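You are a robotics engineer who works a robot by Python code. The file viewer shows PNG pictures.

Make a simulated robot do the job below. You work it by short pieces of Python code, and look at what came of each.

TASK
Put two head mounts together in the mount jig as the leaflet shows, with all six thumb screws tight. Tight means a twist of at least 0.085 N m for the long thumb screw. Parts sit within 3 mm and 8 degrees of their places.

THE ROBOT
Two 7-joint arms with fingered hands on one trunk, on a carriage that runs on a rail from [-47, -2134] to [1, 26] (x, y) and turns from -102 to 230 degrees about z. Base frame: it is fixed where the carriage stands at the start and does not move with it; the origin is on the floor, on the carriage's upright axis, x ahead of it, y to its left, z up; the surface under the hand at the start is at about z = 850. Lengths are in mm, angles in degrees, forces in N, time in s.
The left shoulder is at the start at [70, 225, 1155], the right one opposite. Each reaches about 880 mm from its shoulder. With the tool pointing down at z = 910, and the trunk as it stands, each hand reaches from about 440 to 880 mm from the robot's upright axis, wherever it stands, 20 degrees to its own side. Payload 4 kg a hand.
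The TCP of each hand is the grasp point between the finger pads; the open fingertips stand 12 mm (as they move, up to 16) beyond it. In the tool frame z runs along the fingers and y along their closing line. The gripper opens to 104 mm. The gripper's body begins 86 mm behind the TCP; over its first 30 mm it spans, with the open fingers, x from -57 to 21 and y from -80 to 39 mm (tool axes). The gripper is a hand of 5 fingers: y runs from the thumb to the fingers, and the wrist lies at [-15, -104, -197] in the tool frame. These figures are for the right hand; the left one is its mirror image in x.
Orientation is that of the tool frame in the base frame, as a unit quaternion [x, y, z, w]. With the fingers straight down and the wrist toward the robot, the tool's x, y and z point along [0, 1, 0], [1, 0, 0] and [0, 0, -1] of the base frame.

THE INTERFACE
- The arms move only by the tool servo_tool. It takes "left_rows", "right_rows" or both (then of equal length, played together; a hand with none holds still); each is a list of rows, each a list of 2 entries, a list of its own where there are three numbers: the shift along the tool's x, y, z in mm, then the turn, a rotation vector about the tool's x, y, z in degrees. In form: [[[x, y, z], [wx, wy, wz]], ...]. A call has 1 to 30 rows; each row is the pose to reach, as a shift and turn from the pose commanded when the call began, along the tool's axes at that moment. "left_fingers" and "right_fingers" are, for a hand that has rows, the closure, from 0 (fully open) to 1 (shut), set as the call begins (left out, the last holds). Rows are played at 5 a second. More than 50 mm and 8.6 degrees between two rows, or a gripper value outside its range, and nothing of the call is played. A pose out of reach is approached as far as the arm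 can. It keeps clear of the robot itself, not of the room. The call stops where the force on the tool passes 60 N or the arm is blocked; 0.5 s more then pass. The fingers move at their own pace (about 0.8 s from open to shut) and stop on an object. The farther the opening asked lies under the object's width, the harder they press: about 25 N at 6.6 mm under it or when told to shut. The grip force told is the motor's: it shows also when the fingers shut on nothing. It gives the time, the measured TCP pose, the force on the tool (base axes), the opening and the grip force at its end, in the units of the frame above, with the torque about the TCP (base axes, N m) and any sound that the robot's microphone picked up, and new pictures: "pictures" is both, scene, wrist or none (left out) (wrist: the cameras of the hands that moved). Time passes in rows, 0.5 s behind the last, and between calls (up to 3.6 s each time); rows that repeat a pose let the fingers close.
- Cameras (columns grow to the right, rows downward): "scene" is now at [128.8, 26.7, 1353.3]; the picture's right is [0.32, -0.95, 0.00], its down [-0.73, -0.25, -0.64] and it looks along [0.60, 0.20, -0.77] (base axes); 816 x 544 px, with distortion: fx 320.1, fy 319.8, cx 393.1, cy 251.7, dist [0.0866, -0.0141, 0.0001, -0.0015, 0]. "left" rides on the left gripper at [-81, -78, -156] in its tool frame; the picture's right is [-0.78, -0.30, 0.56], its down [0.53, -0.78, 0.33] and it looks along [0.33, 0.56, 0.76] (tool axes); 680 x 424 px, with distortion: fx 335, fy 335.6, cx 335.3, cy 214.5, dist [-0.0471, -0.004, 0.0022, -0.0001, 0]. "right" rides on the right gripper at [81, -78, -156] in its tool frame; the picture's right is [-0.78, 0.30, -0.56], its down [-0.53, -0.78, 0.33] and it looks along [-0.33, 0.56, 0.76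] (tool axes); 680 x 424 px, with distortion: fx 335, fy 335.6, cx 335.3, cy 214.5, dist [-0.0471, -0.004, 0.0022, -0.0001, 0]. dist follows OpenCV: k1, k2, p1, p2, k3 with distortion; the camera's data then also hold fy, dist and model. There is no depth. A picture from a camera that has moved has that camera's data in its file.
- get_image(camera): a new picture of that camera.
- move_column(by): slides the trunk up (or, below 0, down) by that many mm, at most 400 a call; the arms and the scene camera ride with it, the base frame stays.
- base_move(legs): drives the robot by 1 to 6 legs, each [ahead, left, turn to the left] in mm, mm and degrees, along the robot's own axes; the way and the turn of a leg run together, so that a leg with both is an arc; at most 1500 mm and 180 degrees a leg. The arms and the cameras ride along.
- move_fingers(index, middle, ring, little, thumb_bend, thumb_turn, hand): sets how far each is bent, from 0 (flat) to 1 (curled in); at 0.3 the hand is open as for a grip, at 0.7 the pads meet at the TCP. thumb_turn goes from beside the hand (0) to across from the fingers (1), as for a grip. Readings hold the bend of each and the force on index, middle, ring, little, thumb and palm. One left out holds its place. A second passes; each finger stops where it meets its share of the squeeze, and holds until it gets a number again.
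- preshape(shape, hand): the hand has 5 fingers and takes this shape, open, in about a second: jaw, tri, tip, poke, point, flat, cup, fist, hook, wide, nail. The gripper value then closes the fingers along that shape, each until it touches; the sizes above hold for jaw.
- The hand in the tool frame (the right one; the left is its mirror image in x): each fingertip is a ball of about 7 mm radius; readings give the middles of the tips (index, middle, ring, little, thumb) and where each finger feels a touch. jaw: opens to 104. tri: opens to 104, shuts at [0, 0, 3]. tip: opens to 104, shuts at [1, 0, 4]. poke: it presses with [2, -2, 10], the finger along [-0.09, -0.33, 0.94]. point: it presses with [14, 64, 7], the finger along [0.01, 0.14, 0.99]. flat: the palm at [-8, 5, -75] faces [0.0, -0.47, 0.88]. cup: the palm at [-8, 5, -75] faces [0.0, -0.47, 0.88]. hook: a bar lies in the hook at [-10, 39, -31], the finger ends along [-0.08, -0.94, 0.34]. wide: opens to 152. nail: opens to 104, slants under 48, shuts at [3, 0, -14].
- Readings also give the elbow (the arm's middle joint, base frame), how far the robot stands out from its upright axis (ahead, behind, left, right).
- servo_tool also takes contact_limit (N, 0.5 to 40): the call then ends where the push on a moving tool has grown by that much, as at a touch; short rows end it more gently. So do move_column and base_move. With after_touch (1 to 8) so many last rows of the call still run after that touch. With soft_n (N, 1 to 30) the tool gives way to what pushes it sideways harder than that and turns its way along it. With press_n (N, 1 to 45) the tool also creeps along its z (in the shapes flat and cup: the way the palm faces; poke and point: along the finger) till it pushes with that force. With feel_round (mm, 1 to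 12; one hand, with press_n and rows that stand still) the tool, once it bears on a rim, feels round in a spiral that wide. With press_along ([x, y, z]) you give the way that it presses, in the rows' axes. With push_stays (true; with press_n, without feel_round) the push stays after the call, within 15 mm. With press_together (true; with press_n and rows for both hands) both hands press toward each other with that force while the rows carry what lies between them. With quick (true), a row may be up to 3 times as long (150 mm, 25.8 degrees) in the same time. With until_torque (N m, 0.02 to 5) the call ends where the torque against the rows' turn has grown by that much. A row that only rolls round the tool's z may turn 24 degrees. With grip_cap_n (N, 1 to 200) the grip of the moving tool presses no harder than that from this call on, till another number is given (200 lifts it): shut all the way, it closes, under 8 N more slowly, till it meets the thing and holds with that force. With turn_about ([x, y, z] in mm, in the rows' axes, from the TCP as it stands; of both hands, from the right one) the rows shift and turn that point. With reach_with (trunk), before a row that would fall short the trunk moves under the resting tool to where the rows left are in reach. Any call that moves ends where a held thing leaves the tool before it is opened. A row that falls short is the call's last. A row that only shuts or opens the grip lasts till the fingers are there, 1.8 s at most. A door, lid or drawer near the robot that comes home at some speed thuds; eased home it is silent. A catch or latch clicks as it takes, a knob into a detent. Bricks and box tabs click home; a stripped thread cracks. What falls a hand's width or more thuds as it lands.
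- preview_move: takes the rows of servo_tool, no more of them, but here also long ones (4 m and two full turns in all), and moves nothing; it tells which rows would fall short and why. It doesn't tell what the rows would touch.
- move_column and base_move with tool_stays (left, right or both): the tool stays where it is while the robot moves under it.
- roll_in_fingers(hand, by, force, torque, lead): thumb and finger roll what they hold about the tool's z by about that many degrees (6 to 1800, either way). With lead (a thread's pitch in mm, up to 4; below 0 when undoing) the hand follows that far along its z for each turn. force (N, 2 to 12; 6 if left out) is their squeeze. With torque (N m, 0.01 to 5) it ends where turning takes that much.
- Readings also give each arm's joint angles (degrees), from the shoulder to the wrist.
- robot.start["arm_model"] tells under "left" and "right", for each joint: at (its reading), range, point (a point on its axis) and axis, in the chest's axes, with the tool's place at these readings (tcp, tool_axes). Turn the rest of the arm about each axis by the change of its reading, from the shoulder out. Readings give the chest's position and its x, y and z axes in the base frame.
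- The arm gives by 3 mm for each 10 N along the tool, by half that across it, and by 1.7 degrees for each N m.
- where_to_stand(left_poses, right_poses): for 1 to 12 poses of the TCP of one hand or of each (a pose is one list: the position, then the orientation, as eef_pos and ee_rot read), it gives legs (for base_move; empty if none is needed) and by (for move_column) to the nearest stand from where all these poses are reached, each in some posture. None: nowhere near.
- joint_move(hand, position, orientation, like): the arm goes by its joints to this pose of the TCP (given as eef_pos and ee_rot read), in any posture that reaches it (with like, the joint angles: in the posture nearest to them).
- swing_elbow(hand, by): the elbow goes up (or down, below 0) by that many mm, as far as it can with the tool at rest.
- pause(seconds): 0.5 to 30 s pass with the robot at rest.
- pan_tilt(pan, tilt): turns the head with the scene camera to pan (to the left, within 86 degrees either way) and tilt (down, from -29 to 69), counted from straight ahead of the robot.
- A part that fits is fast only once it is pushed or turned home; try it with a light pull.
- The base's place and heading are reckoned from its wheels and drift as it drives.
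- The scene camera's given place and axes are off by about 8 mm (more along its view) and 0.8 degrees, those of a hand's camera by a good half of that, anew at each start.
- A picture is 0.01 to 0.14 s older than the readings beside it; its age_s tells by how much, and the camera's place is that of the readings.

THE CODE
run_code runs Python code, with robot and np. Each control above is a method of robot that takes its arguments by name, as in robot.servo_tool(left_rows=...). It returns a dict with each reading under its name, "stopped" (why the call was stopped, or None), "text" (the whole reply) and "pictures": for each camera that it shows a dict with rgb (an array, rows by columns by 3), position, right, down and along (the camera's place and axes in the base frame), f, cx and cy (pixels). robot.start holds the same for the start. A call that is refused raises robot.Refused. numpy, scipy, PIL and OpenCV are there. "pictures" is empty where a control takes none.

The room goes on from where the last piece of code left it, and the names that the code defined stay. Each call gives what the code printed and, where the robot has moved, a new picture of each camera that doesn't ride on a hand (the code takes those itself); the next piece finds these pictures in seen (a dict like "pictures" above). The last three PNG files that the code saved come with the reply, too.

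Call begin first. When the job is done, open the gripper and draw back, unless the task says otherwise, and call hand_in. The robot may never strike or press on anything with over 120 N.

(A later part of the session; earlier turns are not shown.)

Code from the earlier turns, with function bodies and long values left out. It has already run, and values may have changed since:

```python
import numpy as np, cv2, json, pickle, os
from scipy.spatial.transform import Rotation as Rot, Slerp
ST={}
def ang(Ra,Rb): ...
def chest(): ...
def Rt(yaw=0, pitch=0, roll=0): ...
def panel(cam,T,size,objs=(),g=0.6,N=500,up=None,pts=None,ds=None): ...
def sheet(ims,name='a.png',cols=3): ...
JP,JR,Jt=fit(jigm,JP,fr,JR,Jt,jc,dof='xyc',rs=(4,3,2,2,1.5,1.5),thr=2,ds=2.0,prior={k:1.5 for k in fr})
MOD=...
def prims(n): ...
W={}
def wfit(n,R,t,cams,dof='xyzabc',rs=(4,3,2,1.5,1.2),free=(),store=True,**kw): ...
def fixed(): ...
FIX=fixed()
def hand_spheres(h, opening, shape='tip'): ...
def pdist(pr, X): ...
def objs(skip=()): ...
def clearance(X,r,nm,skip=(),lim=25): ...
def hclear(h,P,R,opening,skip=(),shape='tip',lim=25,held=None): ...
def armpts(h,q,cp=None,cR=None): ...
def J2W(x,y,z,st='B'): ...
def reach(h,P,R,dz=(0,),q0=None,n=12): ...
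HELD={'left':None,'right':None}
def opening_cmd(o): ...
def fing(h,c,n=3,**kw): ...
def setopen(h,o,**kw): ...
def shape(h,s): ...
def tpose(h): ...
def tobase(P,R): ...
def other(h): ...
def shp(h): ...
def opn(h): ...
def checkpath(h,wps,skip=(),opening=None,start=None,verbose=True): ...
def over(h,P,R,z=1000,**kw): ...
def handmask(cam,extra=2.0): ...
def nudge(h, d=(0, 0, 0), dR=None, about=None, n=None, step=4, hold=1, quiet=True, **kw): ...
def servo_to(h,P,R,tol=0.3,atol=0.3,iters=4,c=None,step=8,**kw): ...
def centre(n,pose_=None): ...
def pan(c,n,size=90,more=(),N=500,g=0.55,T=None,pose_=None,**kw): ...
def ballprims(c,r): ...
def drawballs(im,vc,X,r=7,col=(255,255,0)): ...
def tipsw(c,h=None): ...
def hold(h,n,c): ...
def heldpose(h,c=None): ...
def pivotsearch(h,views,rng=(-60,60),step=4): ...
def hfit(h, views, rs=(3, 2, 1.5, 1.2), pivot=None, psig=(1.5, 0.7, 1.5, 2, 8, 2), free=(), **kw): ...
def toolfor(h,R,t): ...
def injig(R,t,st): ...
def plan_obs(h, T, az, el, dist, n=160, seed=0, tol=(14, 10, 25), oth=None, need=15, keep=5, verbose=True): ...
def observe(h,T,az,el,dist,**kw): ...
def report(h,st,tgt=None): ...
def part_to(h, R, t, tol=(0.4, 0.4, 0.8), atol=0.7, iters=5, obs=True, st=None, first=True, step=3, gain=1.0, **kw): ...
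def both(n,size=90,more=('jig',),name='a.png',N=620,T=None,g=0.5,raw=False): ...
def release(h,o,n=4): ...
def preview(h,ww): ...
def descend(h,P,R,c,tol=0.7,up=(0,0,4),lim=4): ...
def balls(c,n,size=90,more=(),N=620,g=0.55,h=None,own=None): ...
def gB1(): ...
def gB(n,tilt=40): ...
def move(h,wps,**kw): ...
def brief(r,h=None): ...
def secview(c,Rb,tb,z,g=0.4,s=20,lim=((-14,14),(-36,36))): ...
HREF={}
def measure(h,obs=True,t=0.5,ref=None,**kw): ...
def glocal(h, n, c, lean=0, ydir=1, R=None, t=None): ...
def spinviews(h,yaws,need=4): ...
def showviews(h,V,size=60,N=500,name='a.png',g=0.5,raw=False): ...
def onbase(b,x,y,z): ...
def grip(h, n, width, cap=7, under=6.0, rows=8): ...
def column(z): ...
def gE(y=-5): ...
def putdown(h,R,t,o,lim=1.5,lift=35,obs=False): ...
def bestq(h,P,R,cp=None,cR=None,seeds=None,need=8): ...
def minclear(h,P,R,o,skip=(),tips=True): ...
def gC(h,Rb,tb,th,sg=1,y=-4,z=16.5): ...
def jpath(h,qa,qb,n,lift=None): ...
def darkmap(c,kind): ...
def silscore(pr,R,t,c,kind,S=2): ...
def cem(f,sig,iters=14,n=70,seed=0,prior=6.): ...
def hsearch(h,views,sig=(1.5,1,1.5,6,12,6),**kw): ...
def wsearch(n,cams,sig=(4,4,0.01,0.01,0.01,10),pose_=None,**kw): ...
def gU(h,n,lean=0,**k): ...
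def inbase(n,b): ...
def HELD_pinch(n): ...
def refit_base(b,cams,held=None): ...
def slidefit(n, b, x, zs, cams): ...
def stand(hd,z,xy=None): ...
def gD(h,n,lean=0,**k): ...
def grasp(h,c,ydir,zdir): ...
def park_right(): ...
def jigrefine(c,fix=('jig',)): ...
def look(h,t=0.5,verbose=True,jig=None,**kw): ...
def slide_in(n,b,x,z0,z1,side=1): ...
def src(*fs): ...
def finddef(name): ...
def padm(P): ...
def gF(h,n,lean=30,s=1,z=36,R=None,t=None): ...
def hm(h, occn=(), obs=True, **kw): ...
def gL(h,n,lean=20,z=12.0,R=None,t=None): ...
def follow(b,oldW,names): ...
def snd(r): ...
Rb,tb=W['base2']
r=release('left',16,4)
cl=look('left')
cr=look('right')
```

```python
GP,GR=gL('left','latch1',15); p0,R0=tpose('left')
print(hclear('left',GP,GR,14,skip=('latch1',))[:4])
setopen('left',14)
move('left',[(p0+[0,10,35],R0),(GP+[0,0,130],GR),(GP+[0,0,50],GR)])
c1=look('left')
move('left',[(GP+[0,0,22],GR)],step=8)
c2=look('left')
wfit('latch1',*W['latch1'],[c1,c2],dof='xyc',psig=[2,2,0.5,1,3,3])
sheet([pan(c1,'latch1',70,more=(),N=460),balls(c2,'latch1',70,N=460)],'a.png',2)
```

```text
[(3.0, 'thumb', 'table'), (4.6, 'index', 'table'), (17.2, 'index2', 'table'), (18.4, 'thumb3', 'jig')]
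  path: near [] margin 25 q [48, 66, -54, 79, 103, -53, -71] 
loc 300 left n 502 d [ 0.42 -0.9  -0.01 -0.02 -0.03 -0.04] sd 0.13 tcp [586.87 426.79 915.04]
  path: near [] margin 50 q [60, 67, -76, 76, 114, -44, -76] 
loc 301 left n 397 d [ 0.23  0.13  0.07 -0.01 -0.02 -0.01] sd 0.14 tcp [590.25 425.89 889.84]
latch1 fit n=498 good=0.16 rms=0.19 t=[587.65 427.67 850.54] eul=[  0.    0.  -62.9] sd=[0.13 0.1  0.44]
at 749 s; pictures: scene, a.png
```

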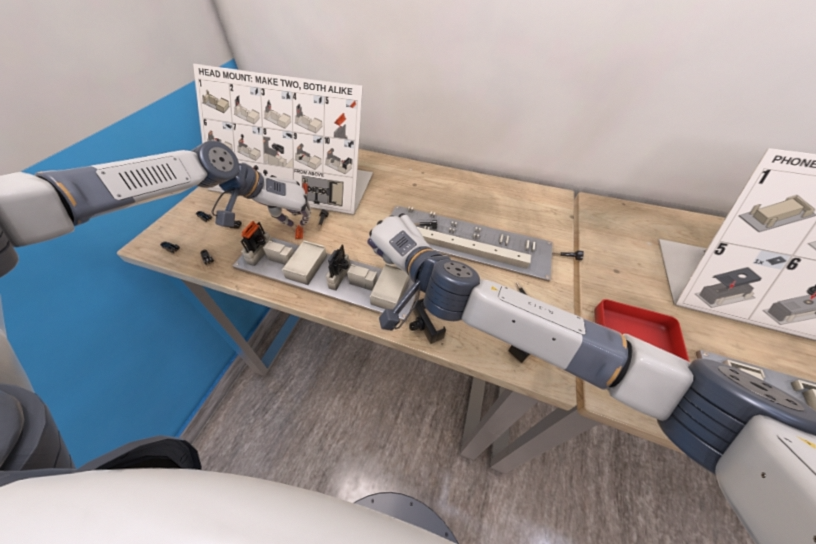

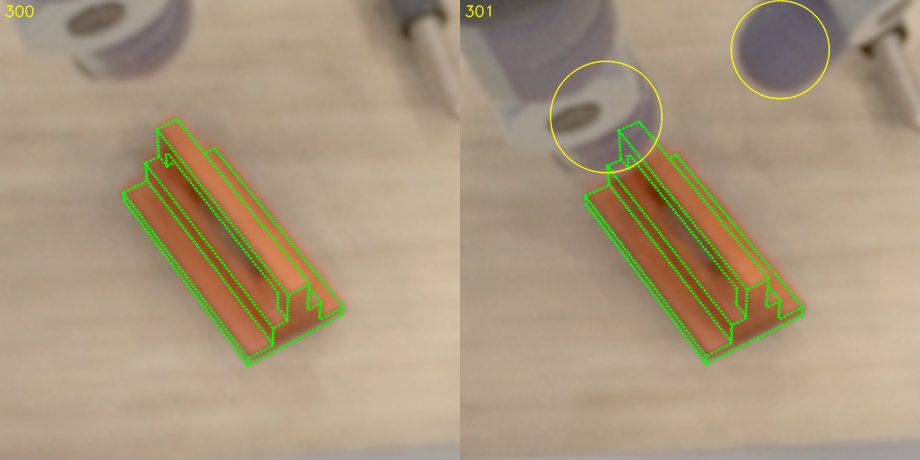

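```python
GP,GR=gL('left','latch1',15,z=12.3)
c=descend('left',GP,GR,c2,tol=0.8)
Rn,tn=W['latch1']; print('tips in latch',[(Rn.T@(x-tn)).round(1) for x in tipsw(c)])
c=grip('left','latch1',5.0,cap=6)
r=nudge('left',[0,0,10],step=2.5,quiet=False,contact_limit=4)
assert not r['stopped'] and r['left_grip_force']>2
ft=np.array(r['left_fingertips']); dy=(ft[0,1]+ft[4,1])/2+0.3
n,Rh,th=HELD['left']; HELD['left']=(n,Rh,th+[0,dy,0])
nudge('left',[0,0,30],step=8)
PH,RH=toolfor('left',*onbase('base2',0,0,72))
p0,R0=tpose('left')
move('left',[(p0+[-5,0,75],R0),(PH+[0,10,25],RH),(PH,RH)],step=25)
measure('left',verbose=True); measure('left',verbose=True); inbase('latch1','base2')
both('latch1',70,more=('base2','buckle2','pad2'),raw=True,N=520)
```

```text
servo 302 n 290 err [ 0.66 -1.14 -4.99] 0.13
   servo 303 n 274 err [ 0.06  0.2  -0.12] 0.15
tips in latch [array([13.6, -0.4, 11.9]), array([-14.5,  -0.5,  13.2])]
t=754.2 stop=None | left p=[586.2, 428.1, 866.5] F=[-0.5, -0.8, -0.5] T=[0.02, 0.03, -0.02] open=1.7 grip=6.3 ff=[5.9, 0.0, 0.0, 0.1, 5.7, 0.1]
   mean F [0.02, -0.3, 0.58]
   tips [-1.2, 6.3, 3.8] [-0.5, -7.9, 2.3] ['left_touch: [[-1.0, 2.0, 3.6], -, -, -, [-1.2, -3.1, 2.2]]']
t=755.5 stop=None | left p=[586.9, 426.9, 877.2] F=[-0.1, -0.4, 0.4] T=[-0.02, 0.0, -0.01] open=1.7 grip=6.2 ff=[5.8, 0.0, 0.1, 0.0, 5.7, 0.0]
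  path: near [] margin 35 q [52, 70, -57, 109, 102, -60, -68] 
hfit latch1 good 0.11 pinch in part [ 0.45 -0.06 14.02] change rot [-0.6  0.   0.6] pos [0.1  0.37 0.63] sd [0.26 0.28 0.25 1.53 0.68 0.96] {}
hfit latch1 good 0.13 pinch in part [ 0.19  0.03 14.  ] change rot [-0.5  0.2  0.4] pos [-0.09  0.26 -0.05] sd [0.22 0.31 0.26 1.44 0.65 0.83] {}
   latch1 in base2: [ 3.41  2.26 70.92] [ 0.  -0.5 -0.8] pinch [ 0.19  0.03 14.  ]
at 762 s; pictures: scene, a.png
```

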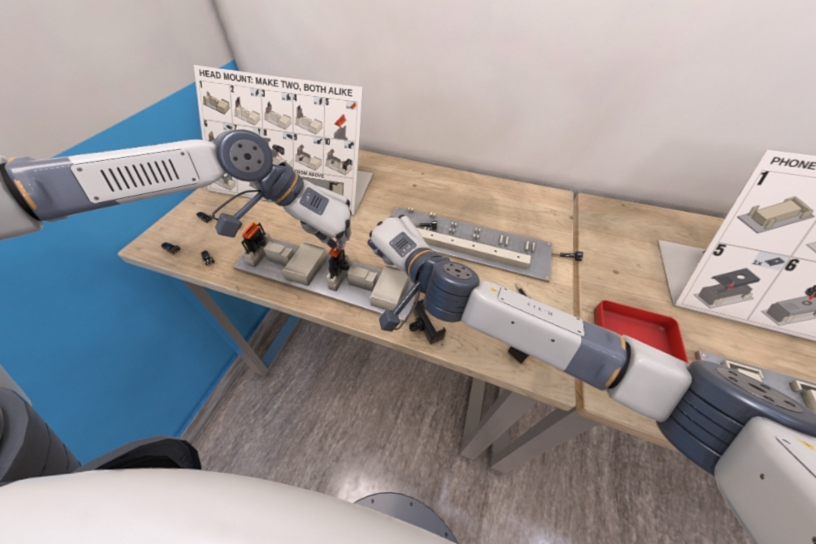

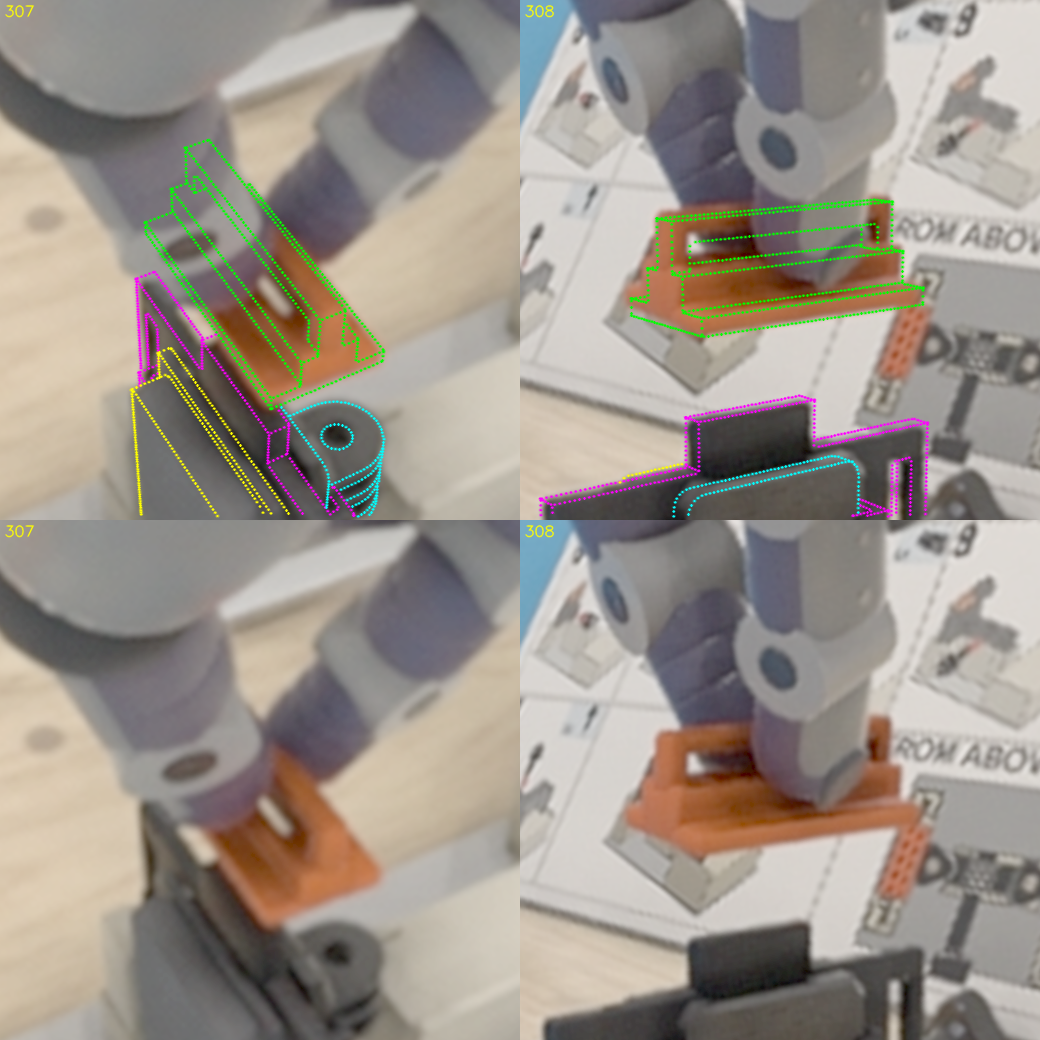

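```python
ok=part_to('left',*onbase('base2',0,0,59.5),tol=(0.6,0.6,1.0),atol=1.2,iters=4,first=False,contact_limit=2,step=2); inbase('latch1','base2')
d=onbase('base2',0,0,56)[1]-W['latch1'][1]
r=nudge('left',d,step=0.8,contact_limit=2,quiet=False,hold=3); snd(r)
measure('left'); inbase('latch1','base2')
if not r['stopped']:
    d=onbase('base2',0,0,52)[1]-W['latch1'][1]
    r=nudge('left',d,step=0.8,contact_limit=2.5,quiet=False,hold=3); snd(r)
    measure('left'); inbase('latch1','base2')
both('latch1',60,more=('base2',),raw=True,N=520)
```

```text
part err (jig axes) [ -3.65  -2.16 -11.36] 0.92
   part err (jig axes) [-0.1  -0.02 -1.98] 0.31
   part err (jig axes) [ 0.82  0.44 -0.05] 0.87
   part err (jig axes) [-0.23 -0.46 -0.2 ] 0.43
   latch1 in base2: [ 0.23  0.47 59.7 ] [-0.   0.1 -0.4] pinch [ 0.18  0.02 13.84]
t=767.9 stop=None | left p=[488.6, 269.8, 959.5] F=[0.7, -0.2, -0.2] T=[0.01, -0.04, 0.0] open=1.7 grip=5.9 ff=[6.0, 0.0, 0.1, 0.0, 5.9, 0.0]
   mean F [-0.36, -0.01, -0.02]
   latch1 in base2: [-1.07  0.46 57.02] [-0.3  0.4 -1.9] pinch [ 0.58 -0.46 13.88]
t=770.6 stop=None | left p=[489.9, 268.7, 955.2] F=[0.1, 0.3, 0.2] T=[-0.02, 0.0, -0.01] open=2.6 grip=6.5 ff=[5.8, 0.0, 0.0, 0.0, 5.8, 0.1]
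   mean F [0.49, -0.21, 0.26]
   latch1 in base2: [ 0.45 -0.49 52.12] [ 1.7  1.3 -1.5] pinch [ 0.49 -0.12 13.66]
at 771 s; pictures: scene, a.png
```

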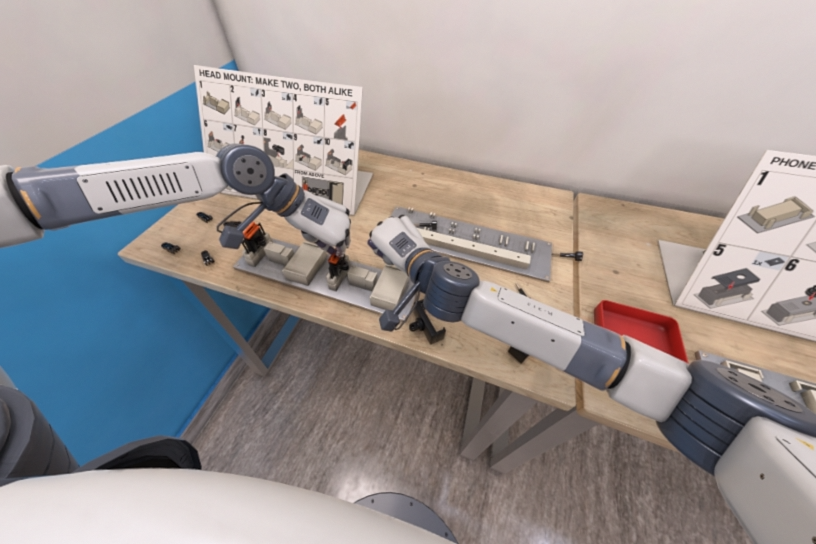

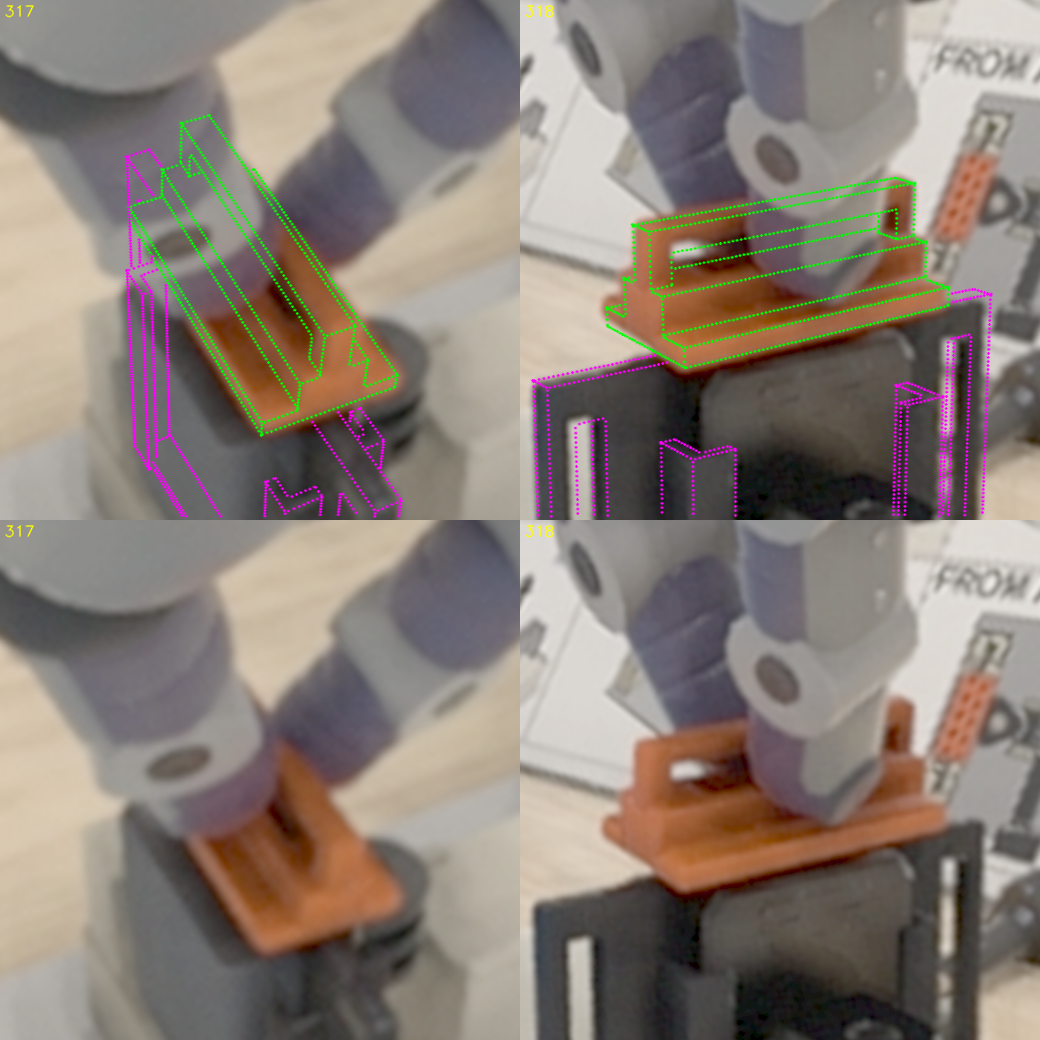

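```python
r=nudge('left',[0,0,-5],step=0.5,contact_limit=5,quiet=False,hold=3); snd(r)
measure('left'); inbase('latch1','base2')
```

```text
t=773.9 stop=stopped in row 11 (left hand): the force on the tool changed by as much as was asked | left p=[489.2, 267.6, 951.7] F=[1.5, -0.7, 1.7] T=[-0.02, -0.01, 0.0] open=3.1 grip=6.6 ff=[7.0, 0.1, 0.1, 0.0, 5.9, 0.0]
   heard: snap
   SOUND ['heard: snap']
hfit latch1 good 0.14 pinch in part [ 0.19 -0.54 12.9 ] change rot [-0.8 -2.  -0.7] pos [ 0.59  0.31 -0.63] sd [0.17 0.22 0.19 1.1  0.51 0.68] {}
   latch1 in base2: [ 2.03 -0.37 50.1 ] [-0.2  0.2 -1.1] pinch [ 0.19 -0.54 12.9 ]
at 774 s; pictures: scene
```

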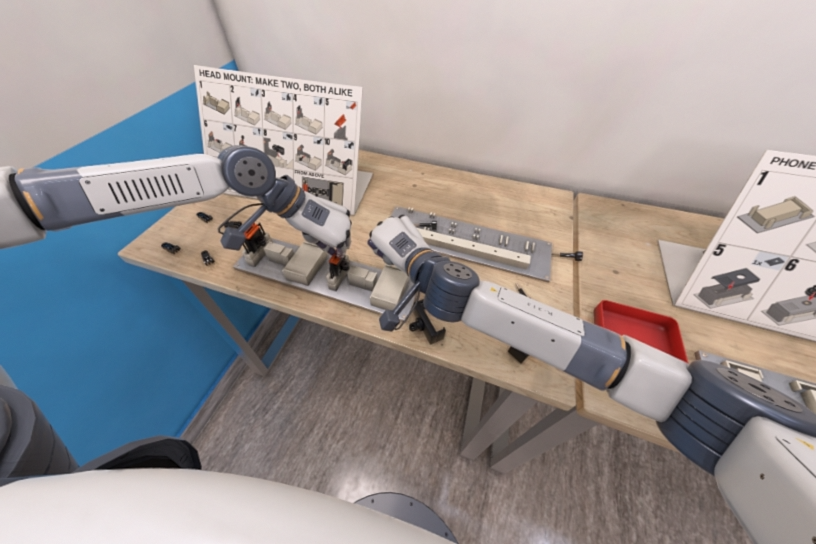

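```python
release('left',14,3)
nudge('left',[0,0,25],step=6)
cl=look('left'); cr=look('right')
oldW=W['base2']
occ=[(prims('pad2'),*W['pad2']),(prims('buckle2'),*W['buckle2']),(prims('latch1'),*W['latch1']),FIX['jig']]
wfit('base2',*W['base2'],[cl,cr],rs=(2.5,2,1.5,1.2),psig=[0.6,0.6,0.1,0.5,1.5,0.7],occ=occ)
follow('base2',oldW,['pad2','buckle2']); print(injig(*W['base2'],'B'))
wfit('latch1',*W['latch1'],[cl,cr],rs=(2,1.5,1.2),psig=[0.6,0.6,0.6,1,1,1]); inbase('latch1','base2')
measure.c,measure.co=cl,cr
both('latch1',90,more=('base2','buckle2','pad2'),raw=True,N=520,T=onbase('base2',0,0,40)[1])
for n in ('link1','buckle1'):
    print(n,{k:round(float(v),2) for k,v in MOD[n[:-1]][1].items()})
    for p in prims(n): print('  ',p.tag,p.V.min(0).round(1),p.V.max(0).round(1))
```

```text
t=776.1 stop=None | left p=[490.9, 267.6, 952.0] F=[0.1, 0.7, 0.0] T=[-0.03, 0.04, 0.01] open=14.7 grip=0.1 ff=[0.0, 0.1, 0.1, 0.1, 0.0, 0.0]
   mean F [0.18, -0.1, 0.74]
loc 321 left n 357 d [-0.57  1.35  0.03 -0.1  -0.05 -0.06] sd 0.16 tcp [489.37 268.17 977.  ]
loc 322 right n 43 d [-0.11 -0.    0.21 -0.01  0.06  0.1 ] sd 0.34 tcp [545.93 188.06 947.22]
base2 fit n=667 good=0.24 rms=0.19 t=[491.46 270.18 886.37] eul=[  0.4   2.  -90.9] sd=[0.18 0.17 0.08 0.28 0.28 0.17]
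(array([ 0.28,  0.37, 35.83]), array([0.43, 2.  , 0.36]))
latch1 fit n=495 good=0.25 rms=0.23 t=[490.84 267.89 936.92] eul=[  0.4   1.4 -92. ] sd=[0.16 0.11 0.08 0.71 0.38 0.44]
   latch1 in base2: [ 0.53 -0.2  50.6 ] [-0.  -0.6 -1.1] pinch None
link1 {'e': 7.76, 'b0': 8.54, 'b1': 19.24, 'bw': 7.53, 'bh': 7.43, 'r': 7.52, 'g': 4.64, 'L': 27.69, 'nr': 5.55, 'nz': 11.28, 'hr': 2.55}
   k [ 8.5 -7.5 -7.4] [19.2  7.5  7.4]
   k [-7.5 -7.5  1.6] [8.5 7.5 4.6]
   k [-7.5 -7.5 -4.6] [ 8.5  7.5 -1.6]
   k [19.2  4.8 -7.5] [35.2  7.8  7.5]
   k [19.2 -1.5 -7.5] [35.2  1.5  7.5]
   k [19.2 -7.8 -7.5] [35.2 -4.8  7.5]
   k [22.1  7.8 -5.5] [33.2 11.3  5.5]
   hole [-2.6 -2.6 -4.6] [2.6 2.6 4.6]
   hole [25.1 -7.8 -2.6] [30.2 11.3  2.6]
buckle1 {'e': 7.8, 'w': 14.7, 'z0': 15.4, 'z1': 23.1, 'hx': 15.0, 't': 3.8, 'r': 7.5, 'nr': 5.6, 'nz': 11.2, 'hr': 2.55}
   k [-15.  -14.7 -15.4] [-11.2  14.7  23.1]
   k [-11.2  -7.5   4.8] [7.5 7.5 7.8]
   k [-11.2  -7.5  -1.5] [7.5 7.5 1.5]
   k [-11.2  -7.5  -7.8] [ 7.5  7.5 -4.8]
   k [ -5.6  -5.6 -11.2] [ 5.6  5.6 -7.8]
   hole [ -2.6  -2.6 -11.2] [2.6 2.6 7.8]
at 778 s; pictures: scene, a.png
```

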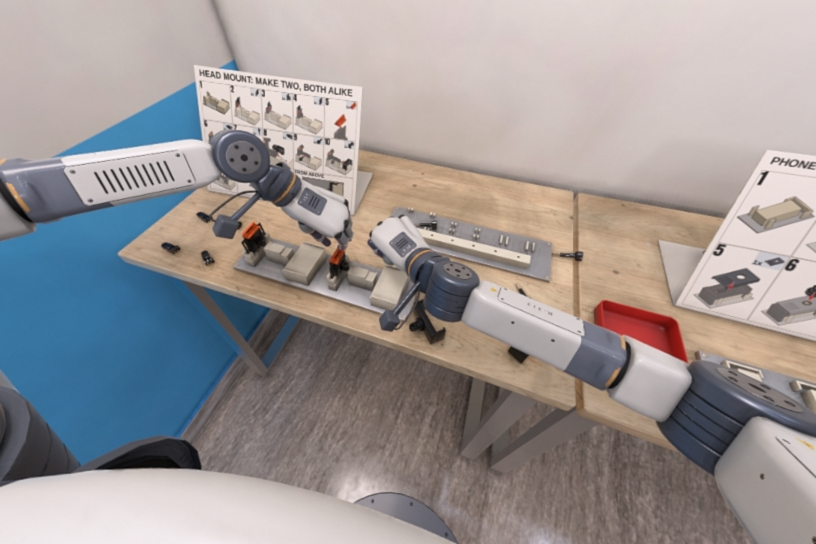

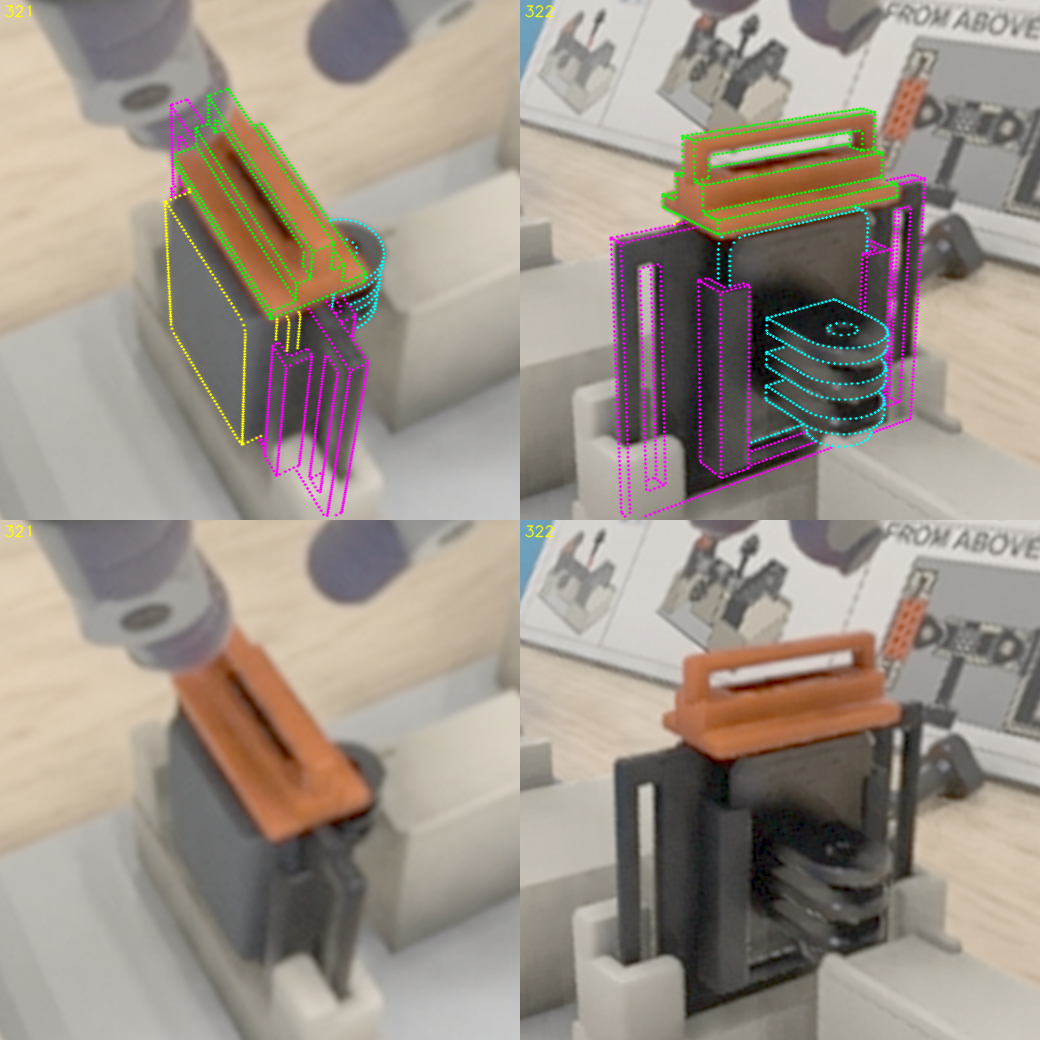

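```python
def gK(h,n,lean=22,x=14.0,z=2.3,**k): return glocal(h,n,(x,0,z),lean,**k)
def linkpose(st,x=17.5,y=0,z=61.5): return JR.copy(),J2W(x,y,z,st)
for lean in (10,20,30):
    print('lean',lean)
    for n in ('link1','link2','link3','link4'):
        P,R=gK('left',n,lean); print('  ',n,bestq('left',P,R)[:1],hclear('left',P,R,26,skip=(n,))[:3])
    for st in 'AB':
        R_,t_=linkpose(st); P,R=gK('left','link1',lean,R=R_,t=t_); print('  ',st,bestq('left',P,R)[:1],hclear('left',P,R,24)[:4])
print(chest()[0])
```

```text
lean 10
   link1 [(59, [7, 88, -38, 80, -47, 32, 101])] [(0.8, 'thumb', 'table'), (2.3, 'index', 'table'), (15.6, 'index2', 'table')]
   link2 [(56, [-4, 54, 24, 71, 68, -59, -46])] [(1.4, 'thumb', 'table'), (2.8, 'index', 'table'), (16.2, 'index2', 'table')]
   link3 [(68, [40, 72, -57, 76, 53, -41, 27])] [(0.8, 'thumb', 'table'), (2.3, 'index', 'table'), (15.6, 'index2', 'table')]
   link4 [(40, [53, 66, -67, 42, 118, -41, -63])] [(0.8, 'thumb', 'table'), (2.3, 'index', 'table'), (15.6, 'index2', 'table')]
   A [(31, [60, 83, -82, 113, 43, -47, 45])] [(3.0, 'ring', 'latch2'), (3.8, 'thumb', 'jig'), (4.1, 'index', 'jig'), (8.8, 'index', 'buckle1')]
   B [(19, [59, 58, -81, 125, 29, -78, 67])] [(1.1, 'ring', 'latch1'), (3.8, 'thumb', 'jig'), (4.1, 'index', 'jig'), (8.2, 'ring', 'base2')]
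lean 20
   link1 [(55, [3, 92, -41, 89, -43, 16, 95])] [(0.6, 'thumb', 'table'), (2.3, 'index', 'table'), (14.8, 'index2', 'table')]
   link2 [(57, [49, 90, -85, 79, 90, -14, -22])] [(1.1, 'thumb', 'table'), (2.9, 'index', 'table'), (15.4, 'index2', 'table')]
   link3 [(64, [57, 72, -81, 80, 40, -44, 41])] [(0.6, 'thumb', 'table'), (2.3, 'index', 'table'), (14.8, 'index2', 'table')]
   link4 [(53, [53, 72, -74, 55, 107, -27, -52])] [(0.6, 'thumb', 'table'), (2.3, 'index', 'table'), (14.8, 'index2', 'table')]
   A [(28, [59, 80, -82, 116, 32, -58, 49])] [(3.8, 'thumb', 'jig'), (4.1, 'index', 'jig'), (8.7, 'index', 'buckle1'), (9.6, 'thumb', 'buckle1')]
   B [(20, [61, 53, -84, 124, 25, -89, 65])] [(3.8, 'thumb', 'jig'), (4.1, 'index', 'jig'), (8.3, 'thumb', 'buckle2'), (8.5, 'index', 'buckle2')]
lean 30
   link1 [(49, [49, 93, -89, 95, 100, -4, -55])] [(0.5, 'thumb', 'table'), (2.4, 'index', 'table'), (13.6, 'index2', 'table')]
   link2 [(57, [28, 90, -66, 86, 32, -15, 31])] [(1.1, 'thumb', 'table'), (2.9, 'index', 'table'), (14.2, 'index2', 'table')]
   link3 [(62, [57, 69, -81, 81, 29, -53, 45])] [(0.5, 'thumb', 'table'), (2.4, 'index', 'table'), (13.6, 'index2', 'table')]
   link4 [(62, [55, 74, -82, 64, 78, -17, -25])] [(0.5, 'thumb', 'table'), (2.4, 'index', 'table'), (13.6, 'index2', 'table')]
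   A [(26, [58, 76, -82, 118, 23, -68, 50])] [(3.8, 'thumb', 'jig'), (4.1, 'index', 'jig'), (8.7, 'index', 'buckle1'), (9.7, 'thumb', 'buckle1')]
   B [(22, [82, 44, -111, 122, 29, -93, 76])] [(3.8, 'thumb', 'jig'), (4.1, 'index', 'jig'), (8.3, 'thumb', 'buckle2'), (8.5, 'index', 'buckle2')]
[  -0.2    0.2 1248.3]
at 778 s; pictures: none, as the robot has not moved
```

```python
park_right()
setopen('left',26)
GP,GR=gK('left','link3',20); p0,R0=tpose('left')
Rm=Rot.from_rotvec(Rot.from_matrix(GR@R0.T).as_rotvec()*0.5).as_matrix()@R0
move('left',[(p0+[0,20,50],R0),(np.array([520,450,1040.]),Rm),(GP+[-10,-10,140],GR),(GP+[0,0,55],GR)])
c1=look('left')
move('left',[(GP+[0,0,24],GR)],step=8)
c2=look('left')
wfit('link3',*W['link3'],[c1,c2],dof='xyc',psig=[2,2,0.5,1,3,3])
print(ST['left_joint angles'])
sheet([pan(c1,'link3',70,more=(),N=460),balls(c2,'link3',70,N=460),panel(c1,centre('link3'),70,g=0.45,N=460)],'a.png',3)
```

```text
path: near [] margin 7 q [74, 88, -59, 124, 64, -71, 49] 
  path: near [] margin 33 q [51, 74, -64, 85, 44, -52, 33] 
loc 323 left n 602 d [-1.67  0.62  0.8   0.01 -0.    0.  ] sd 0.07 tcp [560.18 596.18 919.69]
  path: near [] margin 61 q [60, 74, -81, 82, 43, -46, 39] 
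loc 324 left n 467 d [-0.88  0.66 -0.62  0.07  0.06  0.06] sd 0.06 tcp [558.97 591.49 886.47]
link3 fit n=466 good=0.37 rms=0.18 t=[555.6  608.68 857.9 ] eul=[  0.    0.  -76.8] sd=[0.12 0.11 0.33]
[63.2, 73.2, -85.7, 82.0, 42.5, -45.8, 40.6]
at 793 s; pictures: scene, a.png
```

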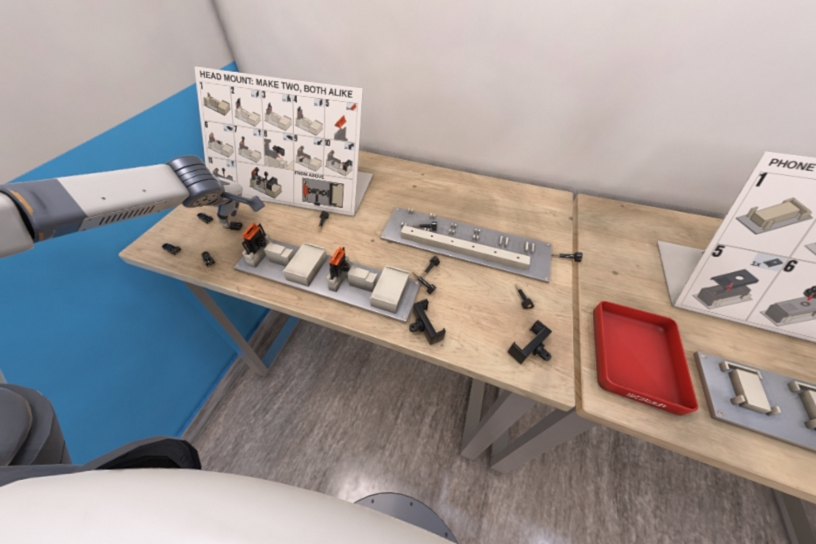

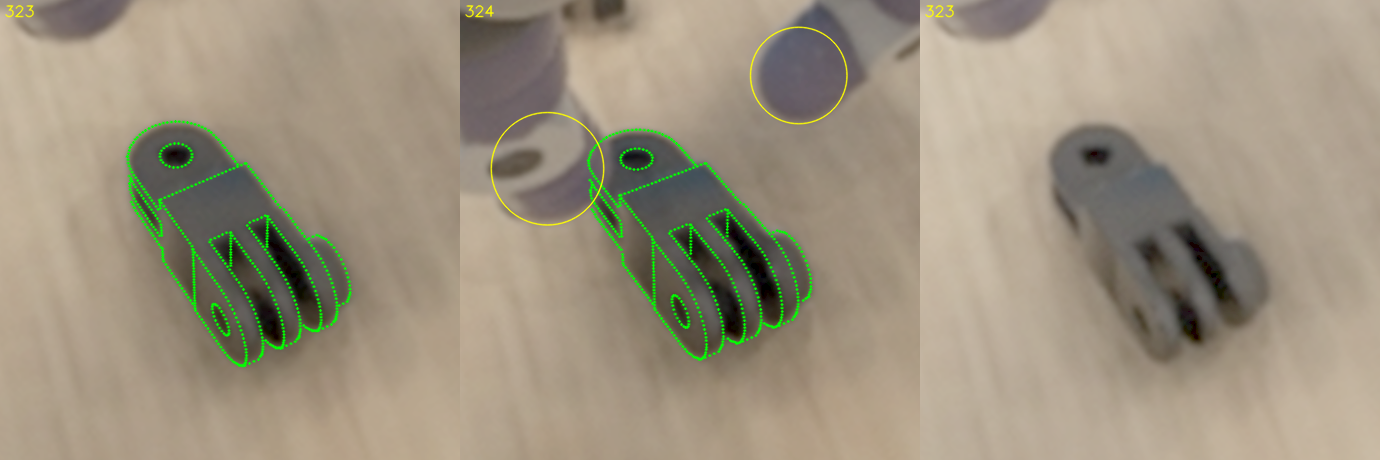

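```python
GP,GR=gK('left','link3',20,z=3.0)
c=descend('left',GP,GR,c2,tol=0.8)
Rn,tn=W['link3']; print('tips in link',[(Rn.T@(x-tn)).round(1) for x in tipsw(c)])
c=grip('left','link3',15,cap=7)
r=nudge('left',[0,0,10],step=2.5,quiet=False,contact_limit=4)
measure('left',obs=False,ref=False,verbose=True)
both('link3',70,more=(),raw=True,N=520)
```

```text
servo 325 n 389 err [-0.07 -0.62 -4.64] 0.28
   servo 326 n 369 err [-0.47  0.64  0.25] 0.45
   servo 327 n 371 err [ 0.4  -1.22  0.08] 0.28
   servo 328 n 367 err [0.49 0.9  0.17] 0.46
   servo end 329 [-0.25  0.47  0.3 ] 0.28
tips in link [array([13.6, 19.5,  2.4]), array([ 14.9, -20.8,   3.2])]
t=801.9 stop=None | left p=[560.1, 594.7, 864.9] F=[0.4, 0.6, -1.0] T=[0.05, -0.02, -0.01] open=12.8 grip=7.4 ff=[5.8, 0.0, 0.0, 0.0, 5.9, 0.0]
   mean F [-0.12, -0.03, 0.14]
   tips [-3.1, 11.2, 4.2] [0.6, -15.2, 1.9] ['left_touch: [[-0.9, 6.2, 3.9], -, -, -, [0.0, -9.3, 3.0]]']
t=803.2 stop=None | left p=[559.5, 594.6, 875.2] F=[-0.5, 0.0, 0.9] T=[0.0, -0.01, 0.01] open=12.8 grip=7.4 ff=[5.8, 0.0, 0.1, 0.0, 5.9, 0.0]
hfit link3 good 0.14 pinch in part [13.98  0.7   3.53] change rot [0.4 0.9 1.3] pos [-0.14 -0.24  0.22] sd [0.46 0.47 0.93 1.56 1.25 0.98] {}
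at 804 s; pictures: scene, a.png
```

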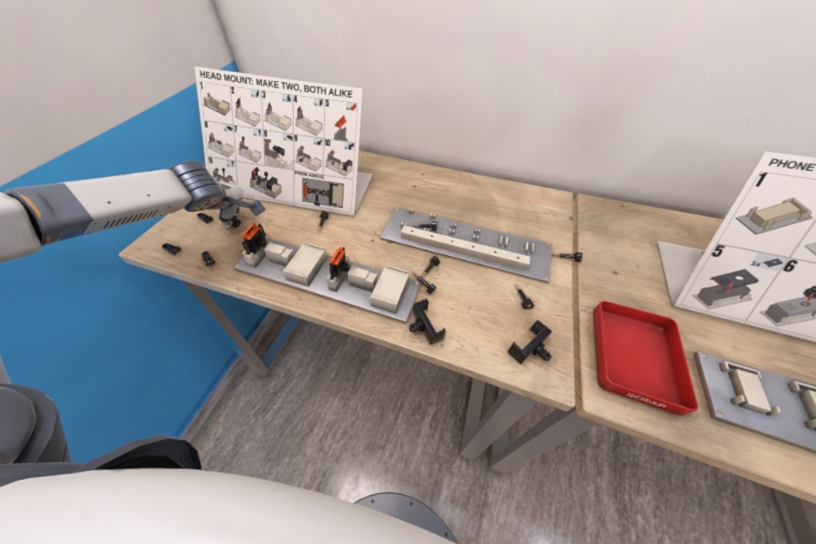

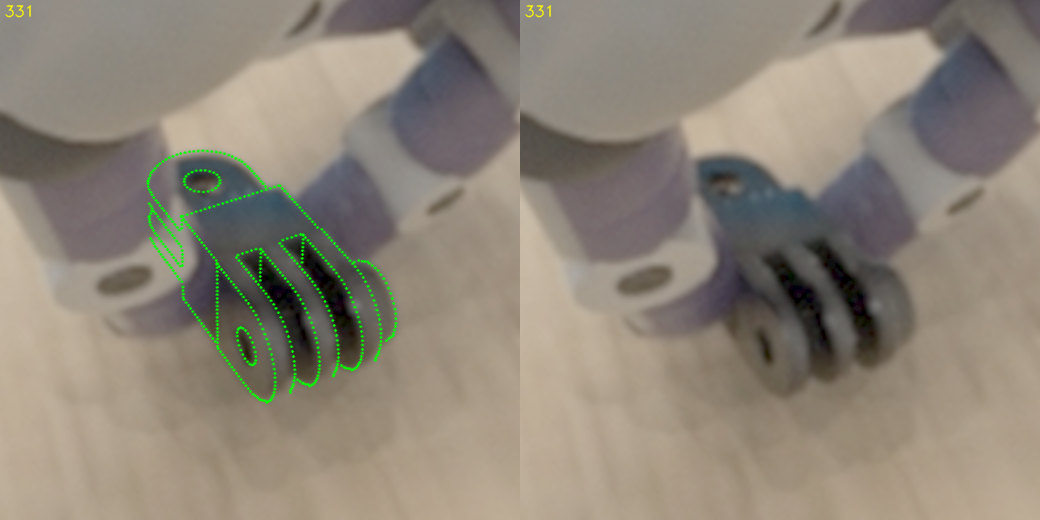

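```python
nudge('left',[0,0,30],step=8)
PF,PR=toolfor('left',*linkpose('A'))
PH,RH=toolfor('left',*linkpose('A',40,0,80))
p0,R0=tpose('left')
move('left',[(p0+[-5,0,95],R0),(PH+[0,0,65],RH),(PH+[0,0,15],RH),(PH,RH)],step=25)
print(ST['left_joint angles'])
move('right',[(np.array([500,-100,1080.]),Rt(20,20))])
P2,R2=toolfor('left',*linkpose('A',40,0,61))
o=plan_obs('right',J2W(28,0,62,'A'),50,14,265,tol=(25,12,45),oth=[(PF,PR),(P2,R2)],n=900)
```

```text
path: near [(9.9, 'held', 'buckle1')] margin 21 q [50, 78, -69, 119, 32, -64, 49] 
[66.1, 79.2, -86.5, 119.3, 33.7, -62.2, 51.6]
  path: near [] margin 7 q [66, 51, -68, 136, 32, -74, 63] 
  obs 2.58 [410. 323. 864.] [40, -15, -92, 77, -21, -60, 65] 8 ((30, 8, 292), array([344., 103.]), 47) of 3
  obs 2.84 [400. 273. 862.] [19, -13, -87, 76, -61, -73, 121] 10 ((33, 9, 309), array([106., 129.]), 89) of 3
at 812 s; pictures: scene
```

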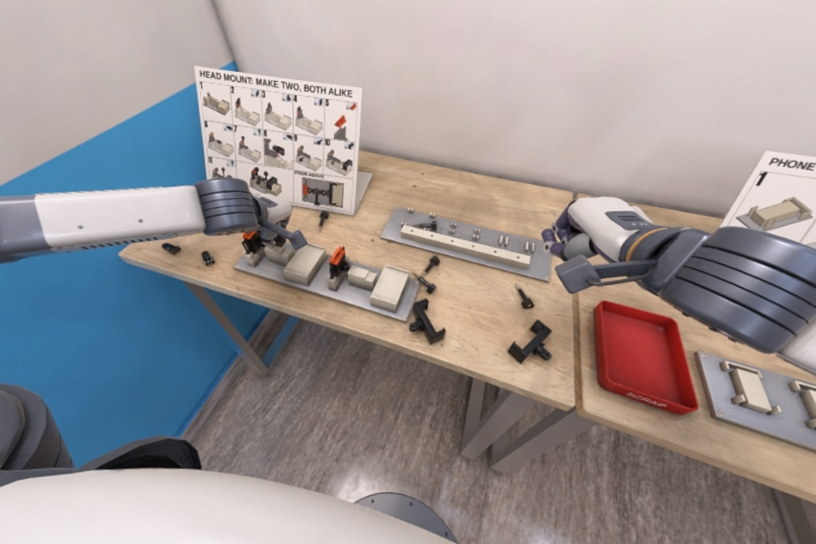

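```python
move('right',[(np.array([500,-400,1150.]),Rt(-10,10))])
measure('left',obs=False,ref=False,verbose=True); HREF['left']=HELD['left']
print(injig(*W['link3'],'A'))
c=measure.c
print(c['nloc'])
sheet([pan(c,'link3',110,more=('jig','buckle1','base1','latch2'),N=700,T=J2W(35,0,68,'A')),panel(c,J2W(35,0,68,'A'),110,g=0.5,N=700)],'a.png',2)
```

```text
path: near [] margin 7 q [72, 87, -56, 124, 63, -71, 49] 
hfit link3 good 0.18 pinch in part [13.54  0.36  2.73] change rot [ 0.2 -2.  -0.2] pos [-0.13  0.34 -0.91] sd [0.46 0.45 0.97 1.48 1.39 0.76] {}
(array([42.95, -0.2 , 80.99]), array([-0.46, -2.36, -0.01]))
433
at 816 s; pictures: scene, a.png
```

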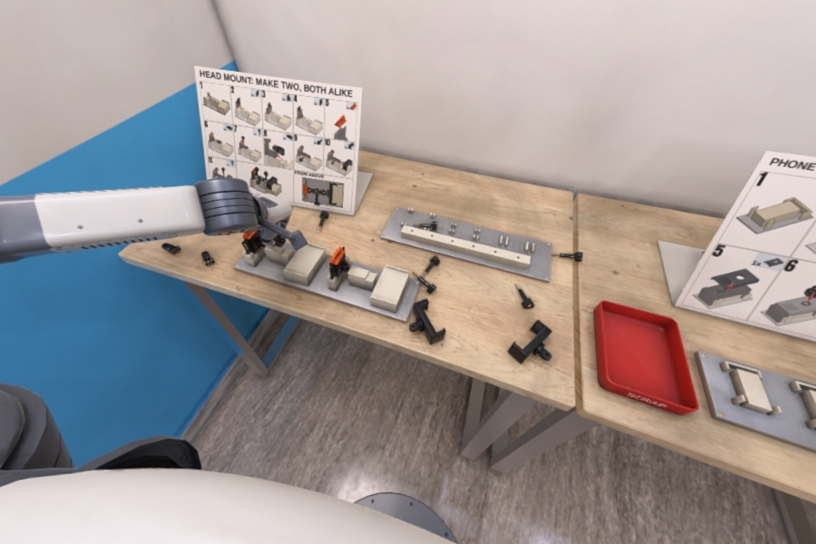

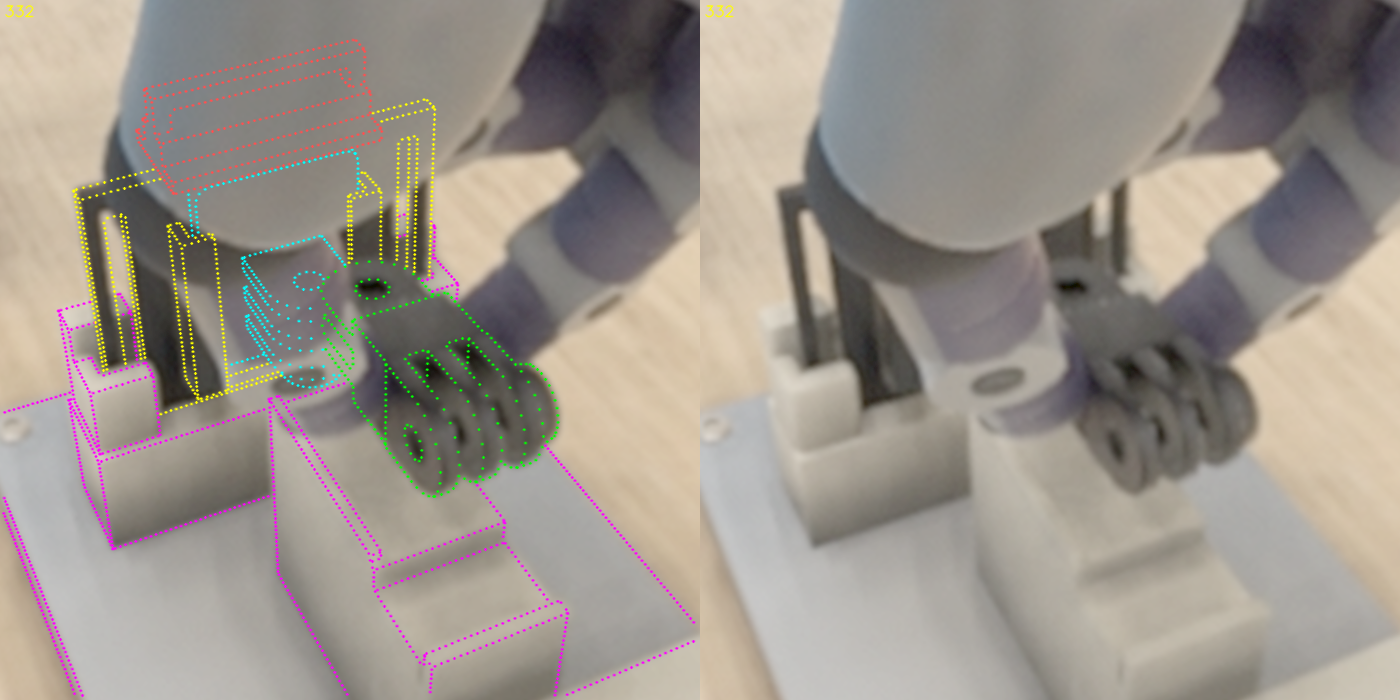

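```python
def tipmid(h):
    ft=np.array(ST[h+'_fingertips']); return (ft[0]+ft[4])/2
def own(h,yc=0.0,ax=1,off=0.5,verbose=False,sig=(0.8,0.12,0.8,1.0,4,1.0)):
    # own camera only; the part's mid plane (its axis ax at yc) lies midway between the tips
    c=look(h,0.5,verbose=False); n,Rh,th=HELD[h]
    m=tipmid(h); q=Rh.T@(np.array([m[0],m[1]+off,m[2]])-th); e=np.zeros(3); e[ax]=q[ax]-yc
    HELD[h]=(n,Rh,th+Rh@e)
    hfit(h,[c],rs=(2.5,1.5,1.2,1),psig=sig,verbose=verbose); measure.c=c; measure.co=None; HREF[h]=HELD[h]; return c
def pj(n,st): t,a=injig(*W[n],st); print('  ',n,'in jig',t.round(2),a.round(1)); return t,a
def to_own(h,R,t,tol=(0.6,0.6,0.8),atol=1.0,iters=3,first=True,step=3,ok={},**kw):
    n=HELD[h][0]
    for k in range(iters+1):
        if first or k: own(h,**ok)
        Rn,tn=W[n]; d=np.array(t,float)-tn; a=ang(Rn,R); dj=JR.T@d; print('   err (jig axes)',dj.round(2),round(a,2))
        if (np.all(np.abs(dj)<=tol) and a<atol) or k==iters: break
        r=nudge(h,d,R@Rn.T if a>0.5 else None,about=tn,step=step,**kw)
        if r['stopped']: own(h,**ok); return False
    return bool(np.all(np.abs(dj)<=tol))
own('left',verbose=True); print(tipmid('left')); pj('link3','A'); pj('buckle1','A')
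to_own('left',*linkpose('A',36,0.5,64.5),first=False,contact_limit=2.5)
r=nudge('left',[0,0,-5],step=0.8,contact_limit=1.5,quiet=False,hold=2)
own('left',verbose=True); pj('link3','A'); c=measure.c
sheet([pan(c,'link3',90,more=('jig','buckle1'),N=600,T=J2W(35,0,64,'A')),panel(c,J2W(35,0,64,'A'),90,g=0.5,N=600)],'a.png',2)
```

```text
hfit link3 good 0.19 pinch in part [13.46  0.39  2.63] change rot [ 0.1 -0.  -0. ] pos [-0.04  0.   -0.11] sd [0.23 0.11 0.38 0.91 1.11 0.61] {}
[-0.55 -0.9   3.05]
   link3 in jig [43.03 -0.23 81.09] [-0.5 -2.4  0. ]
   buckle1 in jig [17.29  0.92 61.44] [ 0.2 -0.3 -0.1]
   err (jig axes) [ -7.03   0.73 -16.59] 2.43
hfit link3 good 0.07 pinch in part [13.23  1.12  2.6 ] change rot [0.  1.4 0. ] pos [-0.2   0.   -0.11] sd [0.29 0.12 0.56 0.95 2.34 0.87] {}
   err (jig axes) [ 2.59 -0.21 -1.74] 1.43
   err (jig axes) [ 0.34  0.48 -0.01] 0.39
t=822.7 stop=stopped in row 9 (left hand): the force on the tool changed by as much as was asked | left p=[496.2, 420.3, 917.8] F=[0.2, 0.7, 0.9] T=[-0.04, -0.04, 0.01] open=13.8 grip=7.2 ff=[6.1, 0.1, 0.1, 0.0, 6.2, 0.1]
   mean F [-0.28, 0.51, 1.58]
hfit link3 good 0.13 pinch in part [12.77  1.12  2.01] change rot [ 0.  -0.1 -0. ] pos [-0.06  0.02 -0.42] sd [0.31 0.12 0.38 0.96 1.7  0.77] {}
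   link3 in jig [35.88  0.59 62.51] [-0.3 -0.2  0.3]
at 823 s; pictures: scene, a.png
```

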